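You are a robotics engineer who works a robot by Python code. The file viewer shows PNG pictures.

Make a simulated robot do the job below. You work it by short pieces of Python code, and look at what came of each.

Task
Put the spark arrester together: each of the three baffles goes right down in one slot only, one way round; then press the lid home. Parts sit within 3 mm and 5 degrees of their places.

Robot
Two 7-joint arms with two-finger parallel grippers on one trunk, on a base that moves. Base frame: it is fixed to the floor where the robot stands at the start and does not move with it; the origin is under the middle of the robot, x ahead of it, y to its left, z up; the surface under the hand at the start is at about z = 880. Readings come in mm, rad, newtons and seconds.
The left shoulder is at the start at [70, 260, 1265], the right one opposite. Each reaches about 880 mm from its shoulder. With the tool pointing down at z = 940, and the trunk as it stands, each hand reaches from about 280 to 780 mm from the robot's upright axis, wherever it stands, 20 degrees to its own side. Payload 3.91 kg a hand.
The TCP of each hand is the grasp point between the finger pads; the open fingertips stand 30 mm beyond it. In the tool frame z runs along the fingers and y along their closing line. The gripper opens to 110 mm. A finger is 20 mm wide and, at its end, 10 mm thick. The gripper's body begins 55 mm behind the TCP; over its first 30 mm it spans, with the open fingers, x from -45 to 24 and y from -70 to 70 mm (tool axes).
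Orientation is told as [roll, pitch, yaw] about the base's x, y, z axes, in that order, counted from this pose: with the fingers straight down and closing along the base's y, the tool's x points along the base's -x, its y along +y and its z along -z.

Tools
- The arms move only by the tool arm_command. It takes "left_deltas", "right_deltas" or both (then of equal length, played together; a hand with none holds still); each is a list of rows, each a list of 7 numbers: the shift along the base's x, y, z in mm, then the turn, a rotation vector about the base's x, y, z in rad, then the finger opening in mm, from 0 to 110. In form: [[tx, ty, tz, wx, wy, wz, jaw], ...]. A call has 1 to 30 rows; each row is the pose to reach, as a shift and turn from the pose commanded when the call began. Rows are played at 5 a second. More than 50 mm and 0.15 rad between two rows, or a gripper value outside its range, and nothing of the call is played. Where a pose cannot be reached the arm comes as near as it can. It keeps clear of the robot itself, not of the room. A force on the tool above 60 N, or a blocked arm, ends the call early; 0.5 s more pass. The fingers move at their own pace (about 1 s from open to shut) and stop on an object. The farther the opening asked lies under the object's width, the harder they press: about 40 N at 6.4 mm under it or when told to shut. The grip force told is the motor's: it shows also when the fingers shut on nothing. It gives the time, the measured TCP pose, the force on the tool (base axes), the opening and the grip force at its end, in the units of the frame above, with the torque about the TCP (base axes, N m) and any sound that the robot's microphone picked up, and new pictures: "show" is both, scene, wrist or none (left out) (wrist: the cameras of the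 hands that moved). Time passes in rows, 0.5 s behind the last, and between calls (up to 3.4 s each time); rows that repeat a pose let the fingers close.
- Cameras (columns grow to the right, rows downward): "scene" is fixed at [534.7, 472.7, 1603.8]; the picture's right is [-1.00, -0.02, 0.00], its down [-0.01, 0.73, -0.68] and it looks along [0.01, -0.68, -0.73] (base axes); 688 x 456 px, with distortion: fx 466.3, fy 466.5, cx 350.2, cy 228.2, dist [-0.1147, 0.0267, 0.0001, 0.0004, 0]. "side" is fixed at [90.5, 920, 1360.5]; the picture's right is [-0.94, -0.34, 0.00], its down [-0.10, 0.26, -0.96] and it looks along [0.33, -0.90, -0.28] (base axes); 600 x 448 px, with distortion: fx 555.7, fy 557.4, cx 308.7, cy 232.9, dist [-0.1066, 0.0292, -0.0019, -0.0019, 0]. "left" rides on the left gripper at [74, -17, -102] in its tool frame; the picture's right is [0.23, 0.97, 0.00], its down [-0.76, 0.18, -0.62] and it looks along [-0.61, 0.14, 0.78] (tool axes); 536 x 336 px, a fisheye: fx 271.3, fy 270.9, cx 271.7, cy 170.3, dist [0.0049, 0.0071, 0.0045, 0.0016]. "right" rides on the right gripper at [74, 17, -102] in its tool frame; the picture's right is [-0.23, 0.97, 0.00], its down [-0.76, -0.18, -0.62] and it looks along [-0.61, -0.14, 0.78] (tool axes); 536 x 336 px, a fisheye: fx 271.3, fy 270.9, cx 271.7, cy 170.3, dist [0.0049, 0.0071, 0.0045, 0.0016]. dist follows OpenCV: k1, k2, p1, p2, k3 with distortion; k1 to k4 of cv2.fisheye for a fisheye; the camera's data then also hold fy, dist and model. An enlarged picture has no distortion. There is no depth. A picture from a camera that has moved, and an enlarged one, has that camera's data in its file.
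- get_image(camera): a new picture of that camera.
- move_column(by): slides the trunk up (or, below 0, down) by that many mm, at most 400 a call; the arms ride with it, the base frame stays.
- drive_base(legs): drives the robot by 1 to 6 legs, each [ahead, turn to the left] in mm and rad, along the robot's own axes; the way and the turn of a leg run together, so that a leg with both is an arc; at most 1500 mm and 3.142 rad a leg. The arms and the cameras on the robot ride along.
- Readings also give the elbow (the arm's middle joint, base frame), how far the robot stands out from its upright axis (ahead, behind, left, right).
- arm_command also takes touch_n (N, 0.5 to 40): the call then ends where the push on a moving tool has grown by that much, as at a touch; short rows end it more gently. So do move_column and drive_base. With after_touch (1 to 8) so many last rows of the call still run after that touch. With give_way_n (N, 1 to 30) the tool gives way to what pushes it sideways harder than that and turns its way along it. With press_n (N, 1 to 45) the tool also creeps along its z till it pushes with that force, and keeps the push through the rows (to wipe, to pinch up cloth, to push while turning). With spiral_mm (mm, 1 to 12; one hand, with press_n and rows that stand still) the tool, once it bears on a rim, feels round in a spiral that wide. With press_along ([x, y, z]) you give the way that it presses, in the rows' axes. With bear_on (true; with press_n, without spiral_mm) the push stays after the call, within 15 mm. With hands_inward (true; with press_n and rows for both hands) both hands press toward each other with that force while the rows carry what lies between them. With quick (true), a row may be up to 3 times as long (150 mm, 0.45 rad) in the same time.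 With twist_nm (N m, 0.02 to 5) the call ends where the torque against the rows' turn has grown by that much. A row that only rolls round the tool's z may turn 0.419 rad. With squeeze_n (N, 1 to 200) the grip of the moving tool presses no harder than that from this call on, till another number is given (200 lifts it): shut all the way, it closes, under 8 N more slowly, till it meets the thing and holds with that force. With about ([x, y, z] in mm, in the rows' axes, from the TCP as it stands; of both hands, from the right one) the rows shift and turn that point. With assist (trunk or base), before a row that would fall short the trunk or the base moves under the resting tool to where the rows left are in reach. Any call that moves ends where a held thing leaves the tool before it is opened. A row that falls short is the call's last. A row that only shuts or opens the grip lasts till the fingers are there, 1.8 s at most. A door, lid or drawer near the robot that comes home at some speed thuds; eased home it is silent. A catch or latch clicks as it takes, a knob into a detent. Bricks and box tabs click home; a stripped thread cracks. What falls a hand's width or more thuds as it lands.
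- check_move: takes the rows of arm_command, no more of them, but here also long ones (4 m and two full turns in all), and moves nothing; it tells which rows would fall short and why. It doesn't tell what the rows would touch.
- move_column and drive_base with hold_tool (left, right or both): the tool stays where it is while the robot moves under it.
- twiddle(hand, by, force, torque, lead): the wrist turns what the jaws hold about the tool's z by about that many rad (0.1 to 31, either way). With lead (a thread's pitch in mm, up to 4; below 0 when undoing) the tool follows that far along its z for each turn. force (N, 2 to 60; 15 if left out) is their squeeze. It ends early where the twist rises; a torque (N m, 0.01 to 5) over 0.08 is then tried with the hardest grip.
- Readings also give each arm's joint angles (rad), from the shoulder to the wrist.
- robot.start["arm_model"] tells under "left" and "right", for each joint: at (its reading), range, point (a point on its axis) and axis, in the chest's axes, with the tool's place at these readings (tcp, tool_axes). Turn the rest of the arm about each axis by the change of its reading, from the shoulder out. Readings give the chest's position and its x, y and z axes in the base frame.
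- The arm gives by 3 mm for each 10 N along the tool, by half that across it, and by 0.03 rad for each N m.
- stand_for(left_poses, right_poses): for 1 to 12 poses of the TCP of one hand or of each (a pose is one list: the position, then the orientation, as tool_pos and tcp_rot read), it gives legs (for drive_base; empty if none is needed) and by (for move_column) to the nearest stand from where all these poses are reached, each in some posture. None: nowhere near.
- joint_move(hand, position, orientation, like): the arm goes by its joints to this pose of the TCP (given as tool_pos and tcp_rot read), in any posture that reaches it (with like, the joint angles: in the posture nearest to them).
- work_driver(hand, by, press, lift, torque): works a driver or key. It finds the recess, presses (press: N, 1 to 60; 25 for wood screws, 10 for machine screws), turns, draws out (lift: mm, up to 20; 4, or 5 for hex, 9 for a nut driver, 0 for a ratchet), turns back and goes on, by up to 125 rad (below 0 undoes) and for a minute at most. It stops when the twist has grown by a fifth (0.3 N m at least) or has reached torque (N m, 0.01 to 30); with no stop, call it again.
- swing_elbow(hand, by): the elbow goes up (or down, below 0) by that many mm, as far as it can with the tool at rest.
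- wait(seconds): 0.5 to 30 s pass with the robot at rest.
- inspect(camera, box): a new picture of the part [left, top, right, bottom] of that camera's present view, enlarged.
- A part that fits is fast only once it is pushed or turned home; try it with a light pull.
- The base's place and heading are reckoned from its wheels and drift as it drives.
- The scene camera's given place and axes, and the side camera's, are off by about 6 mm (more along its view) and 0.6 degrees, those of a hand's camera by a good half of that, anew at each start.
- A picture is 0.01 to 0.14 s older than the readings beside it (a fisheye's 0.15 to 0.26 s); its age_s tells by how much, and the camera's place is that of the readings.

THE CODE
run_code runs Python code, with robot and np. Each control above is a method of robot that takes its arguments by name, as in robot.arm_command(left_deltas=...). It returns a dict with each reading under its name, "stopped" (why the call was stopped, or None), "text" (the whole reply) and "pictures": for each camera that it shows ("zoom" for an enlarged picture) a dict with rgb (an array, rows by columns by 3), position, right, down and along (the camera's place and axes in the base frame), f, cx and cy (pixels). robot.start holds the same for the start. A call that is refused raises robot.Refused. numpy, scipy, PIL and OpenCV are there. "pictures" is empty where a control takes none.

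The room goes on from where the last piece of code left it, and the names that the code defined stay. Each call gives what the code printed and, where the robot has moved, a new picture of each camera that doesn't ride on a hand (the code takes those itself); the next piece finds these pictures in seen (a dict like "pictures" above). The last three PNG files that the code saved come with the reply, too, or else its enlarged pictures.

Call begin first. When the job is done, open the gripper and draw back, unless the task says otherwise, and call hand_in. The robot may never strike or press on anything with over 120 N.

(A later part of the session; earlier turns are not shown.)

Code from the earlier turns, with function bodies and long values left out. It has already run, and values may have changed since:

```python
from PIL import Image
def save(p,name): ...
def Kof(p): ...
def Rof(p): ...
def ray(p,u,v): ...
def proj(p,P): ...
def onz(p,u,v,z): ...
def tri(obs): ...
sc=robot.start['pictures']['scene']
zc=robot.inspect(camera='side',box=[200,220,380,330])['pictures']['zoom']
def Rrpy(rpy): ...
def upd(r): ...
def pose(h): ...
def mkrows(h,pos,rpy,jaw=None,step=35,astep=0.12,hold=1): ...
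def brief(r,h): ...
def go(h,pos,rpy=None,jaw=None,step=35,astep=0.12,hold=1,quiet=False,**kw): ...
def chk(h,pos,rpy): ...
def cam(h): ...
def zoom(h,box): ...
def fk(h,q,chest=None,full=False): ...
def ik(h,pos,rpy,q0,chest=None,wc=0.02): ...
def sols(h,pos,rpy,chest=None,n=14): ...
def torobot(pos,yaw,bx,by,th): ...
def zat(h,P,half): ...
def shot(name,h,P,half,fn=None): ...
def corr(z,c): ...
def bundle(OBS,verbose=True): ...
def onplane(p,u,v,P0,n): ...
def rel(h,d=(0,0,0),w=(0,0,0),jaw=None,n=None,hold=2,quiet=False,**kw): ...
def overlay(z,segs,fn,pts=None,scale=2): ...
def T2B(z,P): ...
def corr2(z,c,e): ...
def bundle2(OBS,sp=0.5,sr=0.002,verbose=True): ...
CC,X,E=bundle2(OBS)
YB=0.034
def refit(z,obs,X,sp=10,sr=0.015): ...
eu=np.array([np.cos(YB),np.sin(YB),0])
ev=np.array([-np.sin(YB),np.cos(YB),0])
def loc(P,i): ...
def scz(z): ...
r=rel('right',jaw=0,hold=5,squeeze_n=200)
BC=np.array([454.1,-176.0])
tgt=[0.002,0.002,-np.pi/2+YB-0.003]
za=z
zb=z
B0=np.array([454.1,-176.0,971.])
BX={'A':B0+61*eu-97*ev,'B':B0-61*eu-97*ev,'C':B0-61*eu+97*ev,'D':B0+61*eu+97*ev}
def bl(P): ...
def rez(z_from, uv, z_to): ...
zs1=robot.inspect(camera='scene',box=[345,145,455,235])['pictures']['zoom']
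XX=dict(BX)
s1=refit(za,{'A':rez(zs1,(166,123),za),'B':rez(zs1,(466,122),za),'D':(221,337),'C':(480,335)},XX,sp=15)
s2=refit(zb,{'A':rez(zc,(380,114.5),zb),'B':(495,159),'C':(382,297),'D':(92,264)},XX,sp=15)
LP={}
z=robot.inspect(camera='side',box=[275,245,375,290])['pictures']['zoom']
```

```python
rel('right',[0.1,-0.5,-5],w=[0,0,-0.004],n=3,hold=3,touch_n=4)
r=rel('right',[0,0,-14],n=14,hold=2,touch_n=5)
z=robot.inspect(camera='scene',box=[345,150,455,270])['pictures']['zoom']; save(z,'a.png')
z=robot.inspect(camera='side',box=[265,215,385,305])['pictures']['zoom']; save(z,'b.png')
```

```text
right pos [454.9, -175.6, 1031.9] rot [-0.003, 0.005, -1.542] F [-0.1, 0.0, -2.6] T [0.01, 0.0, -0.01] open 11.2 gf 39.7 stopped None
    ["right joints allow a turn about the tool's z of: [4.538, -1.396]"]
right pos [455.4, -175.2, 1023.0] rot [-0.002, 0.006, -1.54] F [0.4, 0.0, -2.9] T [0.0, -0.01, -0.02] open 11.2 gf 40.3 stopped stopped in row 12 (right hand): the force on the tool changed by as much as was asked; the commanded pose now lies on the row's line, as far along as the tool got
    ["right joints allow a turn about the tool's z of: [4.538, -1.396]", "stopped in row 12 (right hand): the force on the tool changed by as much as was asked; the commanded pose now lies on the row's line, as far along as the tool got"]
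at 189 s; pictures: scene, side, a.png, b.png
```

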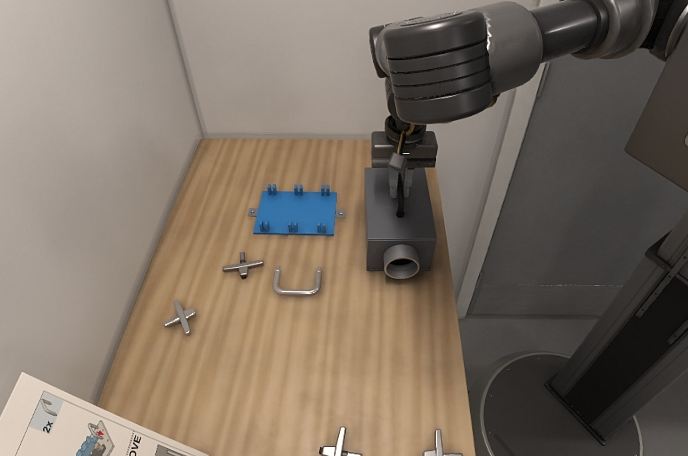

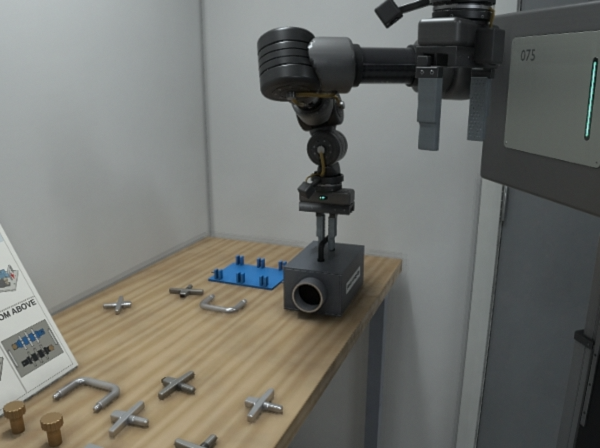

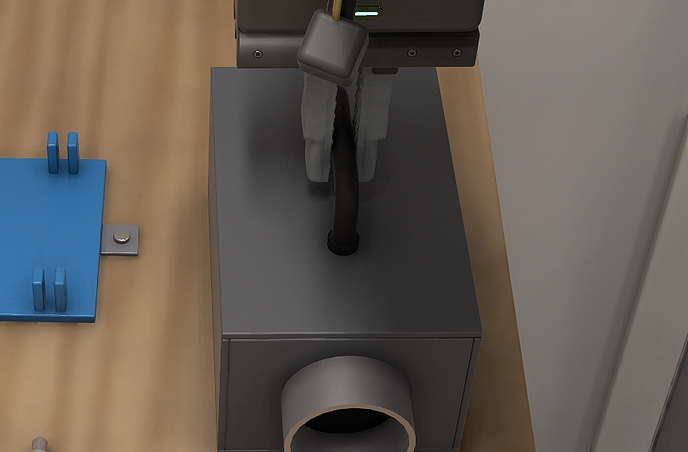

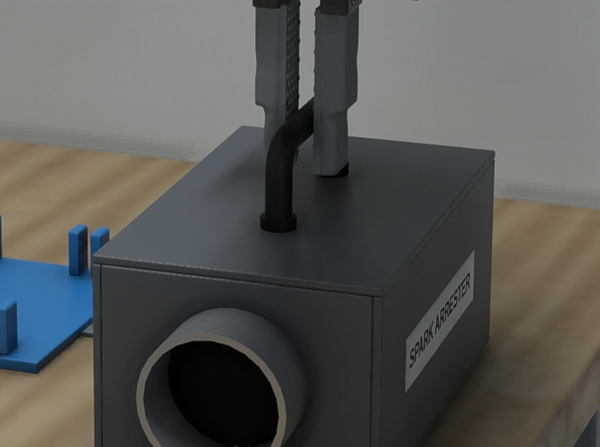

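```python
rows=[[0,0,0,0,0,0,0]]*15
r=upd(robot.arm_command(right_deltas=rows,press_n=30)); brief(r,'right'); print(r['text'])
z=robot.inspect(camera='scene',box=[345,150,455,270])['pictures']['zoom']; save(z,'a.png')
z=robot.inspect(camera='side',box=[275,235,375,310])['pictures']['zoom']; save(z,'b.png')
```

```text
right pos [456.1, -173.9, 1021.2] rot [0.007, 0.005, -1.542] F [2.9, 2.0, 27.0] T [0.09, -0.06, -0.04] open 11.3 gf 40.0 stopped None
    ["right joints allow a turn about the tool's z of: [4.538, -1.396]", 'heard: snap']
t: 192.1
left_tool_pos: [150.0, 277.6, 1314.8]
left_tcp_rot: [0.002, 0.005, 2.793]
left_force: [0.4, 0.0, 0.4]
left_mean force: [0.11, 0.1, 0.04]
left_ft_torque: [0.0, -0.01, -0.02]
left_opening: 110.2
left_gripper_force: 0.1
left_joint angles: [2.292, 0.316, -1.593, 2.311, -1.206, 0.627, -0.419]
left_elbow: [15.7, 482.0, 1615.6]
right_tool_pos: [456.1, -173.9, 1021.2]
right_tcp_rot: [0.007, 0.005, -1.542]
right_force: [2.9, 2.0, 27.0]
right_mean force: [2.86, 1.31, 23.23]
right_ft_torque: [0.09, -0.06, -0.04]
right_opening: 11.3
right_gripper_force: 40.0
right_joint angles: [1.6, -0.061, 1.991, 2.243, 1.223, -0.239, -1.555]
right_elbow: [453.3, 40.4, 1371.2]
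right joints allow a turn about the tool's z of: [4.538, -1.396]
trunk travel left (down, up): [-881.0, 59.0]
robot x, y, heading: [-70.5, 0.7, 0.611]
stands out: [518.0, 284.0, 417.0, 511.0]
chest position: [-70.5, 2.1, 1371.1]
chest axes: [[0.82, 0.5724, 0.0007], [-0.5724, 0.82, -0.0019], [-0.0017, 0.0011, 1.0]]
heard: snap
at 192 s; pictures: scene, side, a.png, b.png
```

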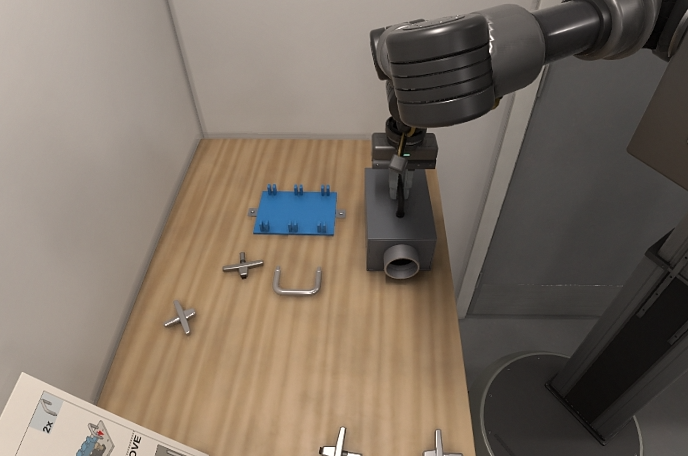

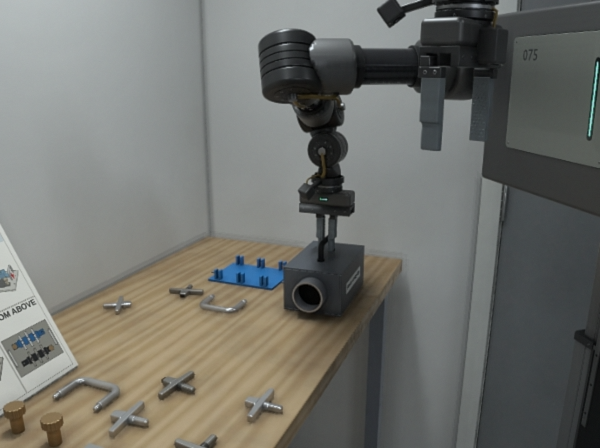

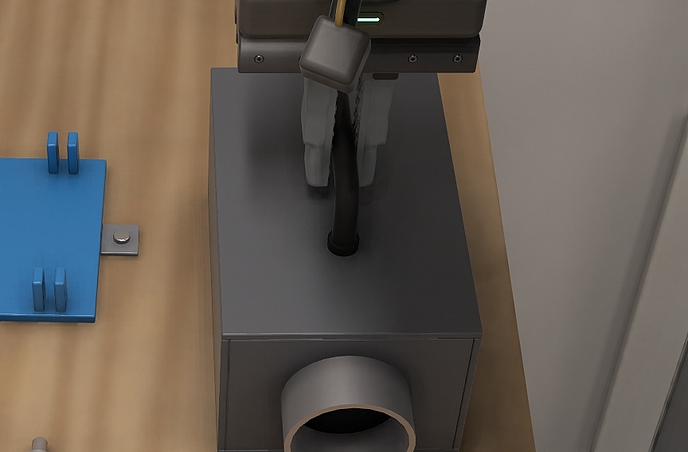

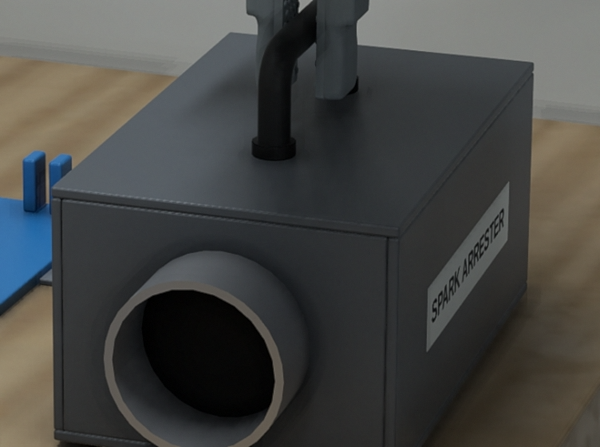

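```python
r=upd(robot.wait(seconds=0.6)); print(r['right_force'],r['right_tool_pos'])
for i in range(14):
    Fz=r.get('right_mean force',r['right_force'])[2]
    if Fz<-5.5: break
    r=rel('right',[0,0,2.0 if Fz>8 else 0.8],n=1,hold=3,quiet=True); print(r['right_tool_pos'],r.get('right_mean force'),[l for l in r['text'].split('\n') if 'heard' in l])
z=robot.inspect(camera='side',box=[275,235,375,320])['pictures']['zoom']; save(z,'b.png')
```

```text
[3.0, 1.5, 25.6] [456.1, -173.9, 1021.2]
[456.1, -173.9, 1021.2] [2.58, 1.94, 20.79] []
[456.1, -173.9, 1021.2] [2.02, 1.84, 14.83] []
[456.1, -173.9, 1021.2] [2.08, 1.87, 10.01] []
[456.1, -173.9, 1021.2] [1.96, 2.1, 7.12] []
[456.1, -173.9, 1021.2] [1.92, 2.12, 4.98] []
[456.1, -173.9, 1021.2] [2.17, 2.31, 2.71] []
[456.1, -173.9, 1021.2] [-0.6, 2.6, -0.58] []
[456.2, -173.9, 1021.2] [-0.78, 3.16, -2.8] []
[456.2, -174.0, 1021.2] [-0.78, 3.08, -5.51] []
at 201 s; pictures: scene, side, b.png
```

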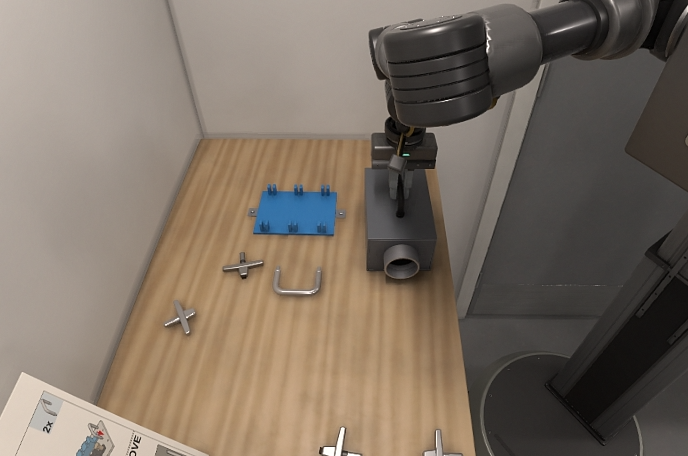

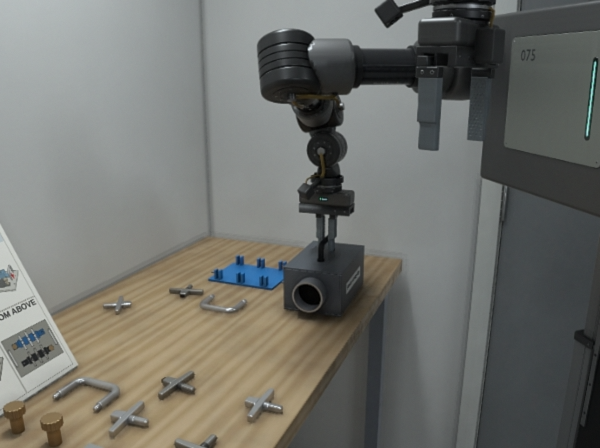

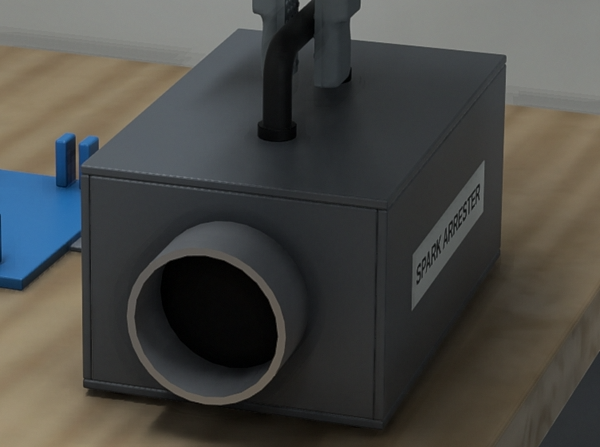

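```python
rel('right',[0,0,-2],n=1,hold=3)
rel('right',jaw=50,hold=4)
rel('right',[0,0,50],n=5,hold=0,touch_n=6)
rel('right',[40,0,80],jaw=110,hold=3)
z=robot.inspect(camera='scene',box=[345,150,455,285])['pictures']['zoom']; save(z,'a.png')
z=robot.inspect(camera='side',box=[270,220,380,325])['pictures']['zoom']; save(z,'b.png')
d=np.abs(robot.get_image(camera='scene')['pictures']['scene']['rgb'].astype(int)-sc['rgb'].astype(int)).max(2)
Image.fromarray(np.clip(d*3,0,255).astype(np.uint8)).save('c.png')
```

```text
right pos [456.2, -174.0, 1021.2] rot [0.0, 0.008, -1.54] F [-0.8, 3.6, 0.6] T [-0.17, 0.0, -0.05] open 11.3 gf 40.0 stopped None
    ["right joints allow a turn about the tool's z of: [4.538, -1.396]"]
right pos [456.3, -173.8, 1021.1] rot [-0.001, 0.005, -1.542] F [0.8, -0.2, 0.2] T [0.03, -0.01, -0.02] open 50.4 gf 0.1 stopped None
    ["right joints allow a turn about the tool's z of: [4.538, -1.396]"]
right pos [456.6, -174.5, 1067.8] rot [-0.001, 0.005, -1.542] F [-0.4, -0.1, 0.9] T [-0.01, -0.01, 0.02] open 50.4 gf 0.2 stopped None
    ["right joints allow a turn about the tool's z of: [4.538, -1.222]"]
right pos [495.7, -175.8, 1148.5] rot [-0.001, 0.005, -1.542] F [-0.5, 0.3, 0.3] T [0.03, 0.0, -0.01] open 110.1 gf 0.1 stopped None
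    ["right joints allow a turn about the tool's z of: [4.538, -1.396]"]
at 209 s; pictures: scene, side, a.png, b.png, c.png
```

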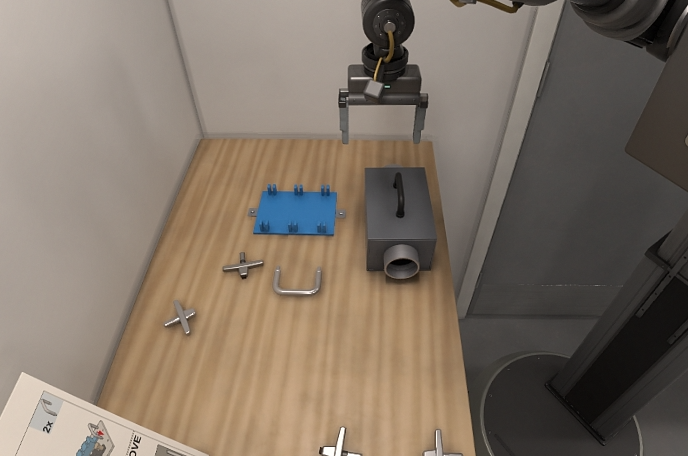

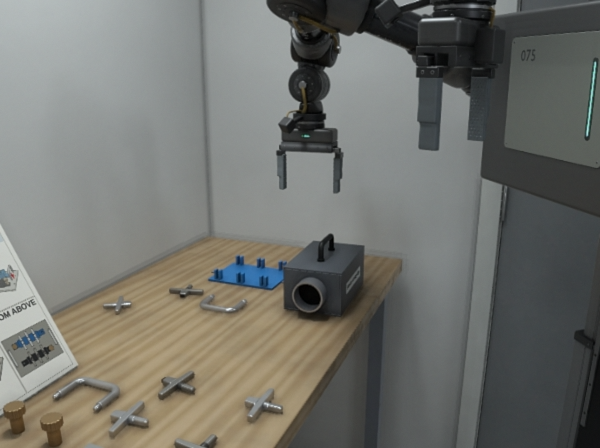

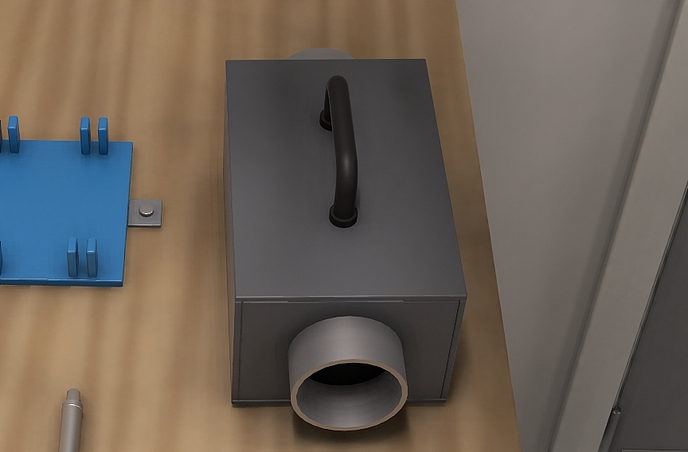

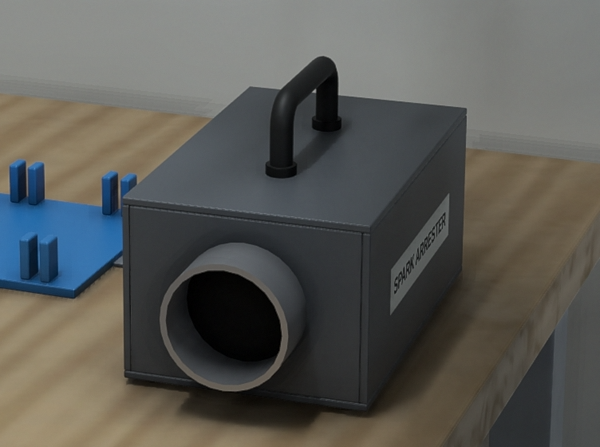

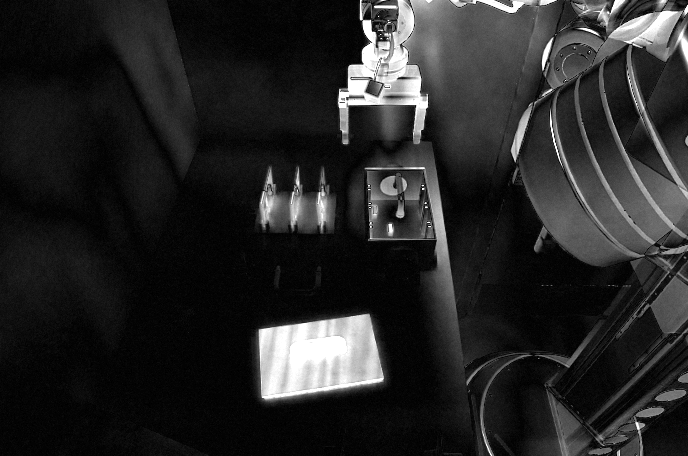

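Request:
hand_in()

```text
Handed in.
```

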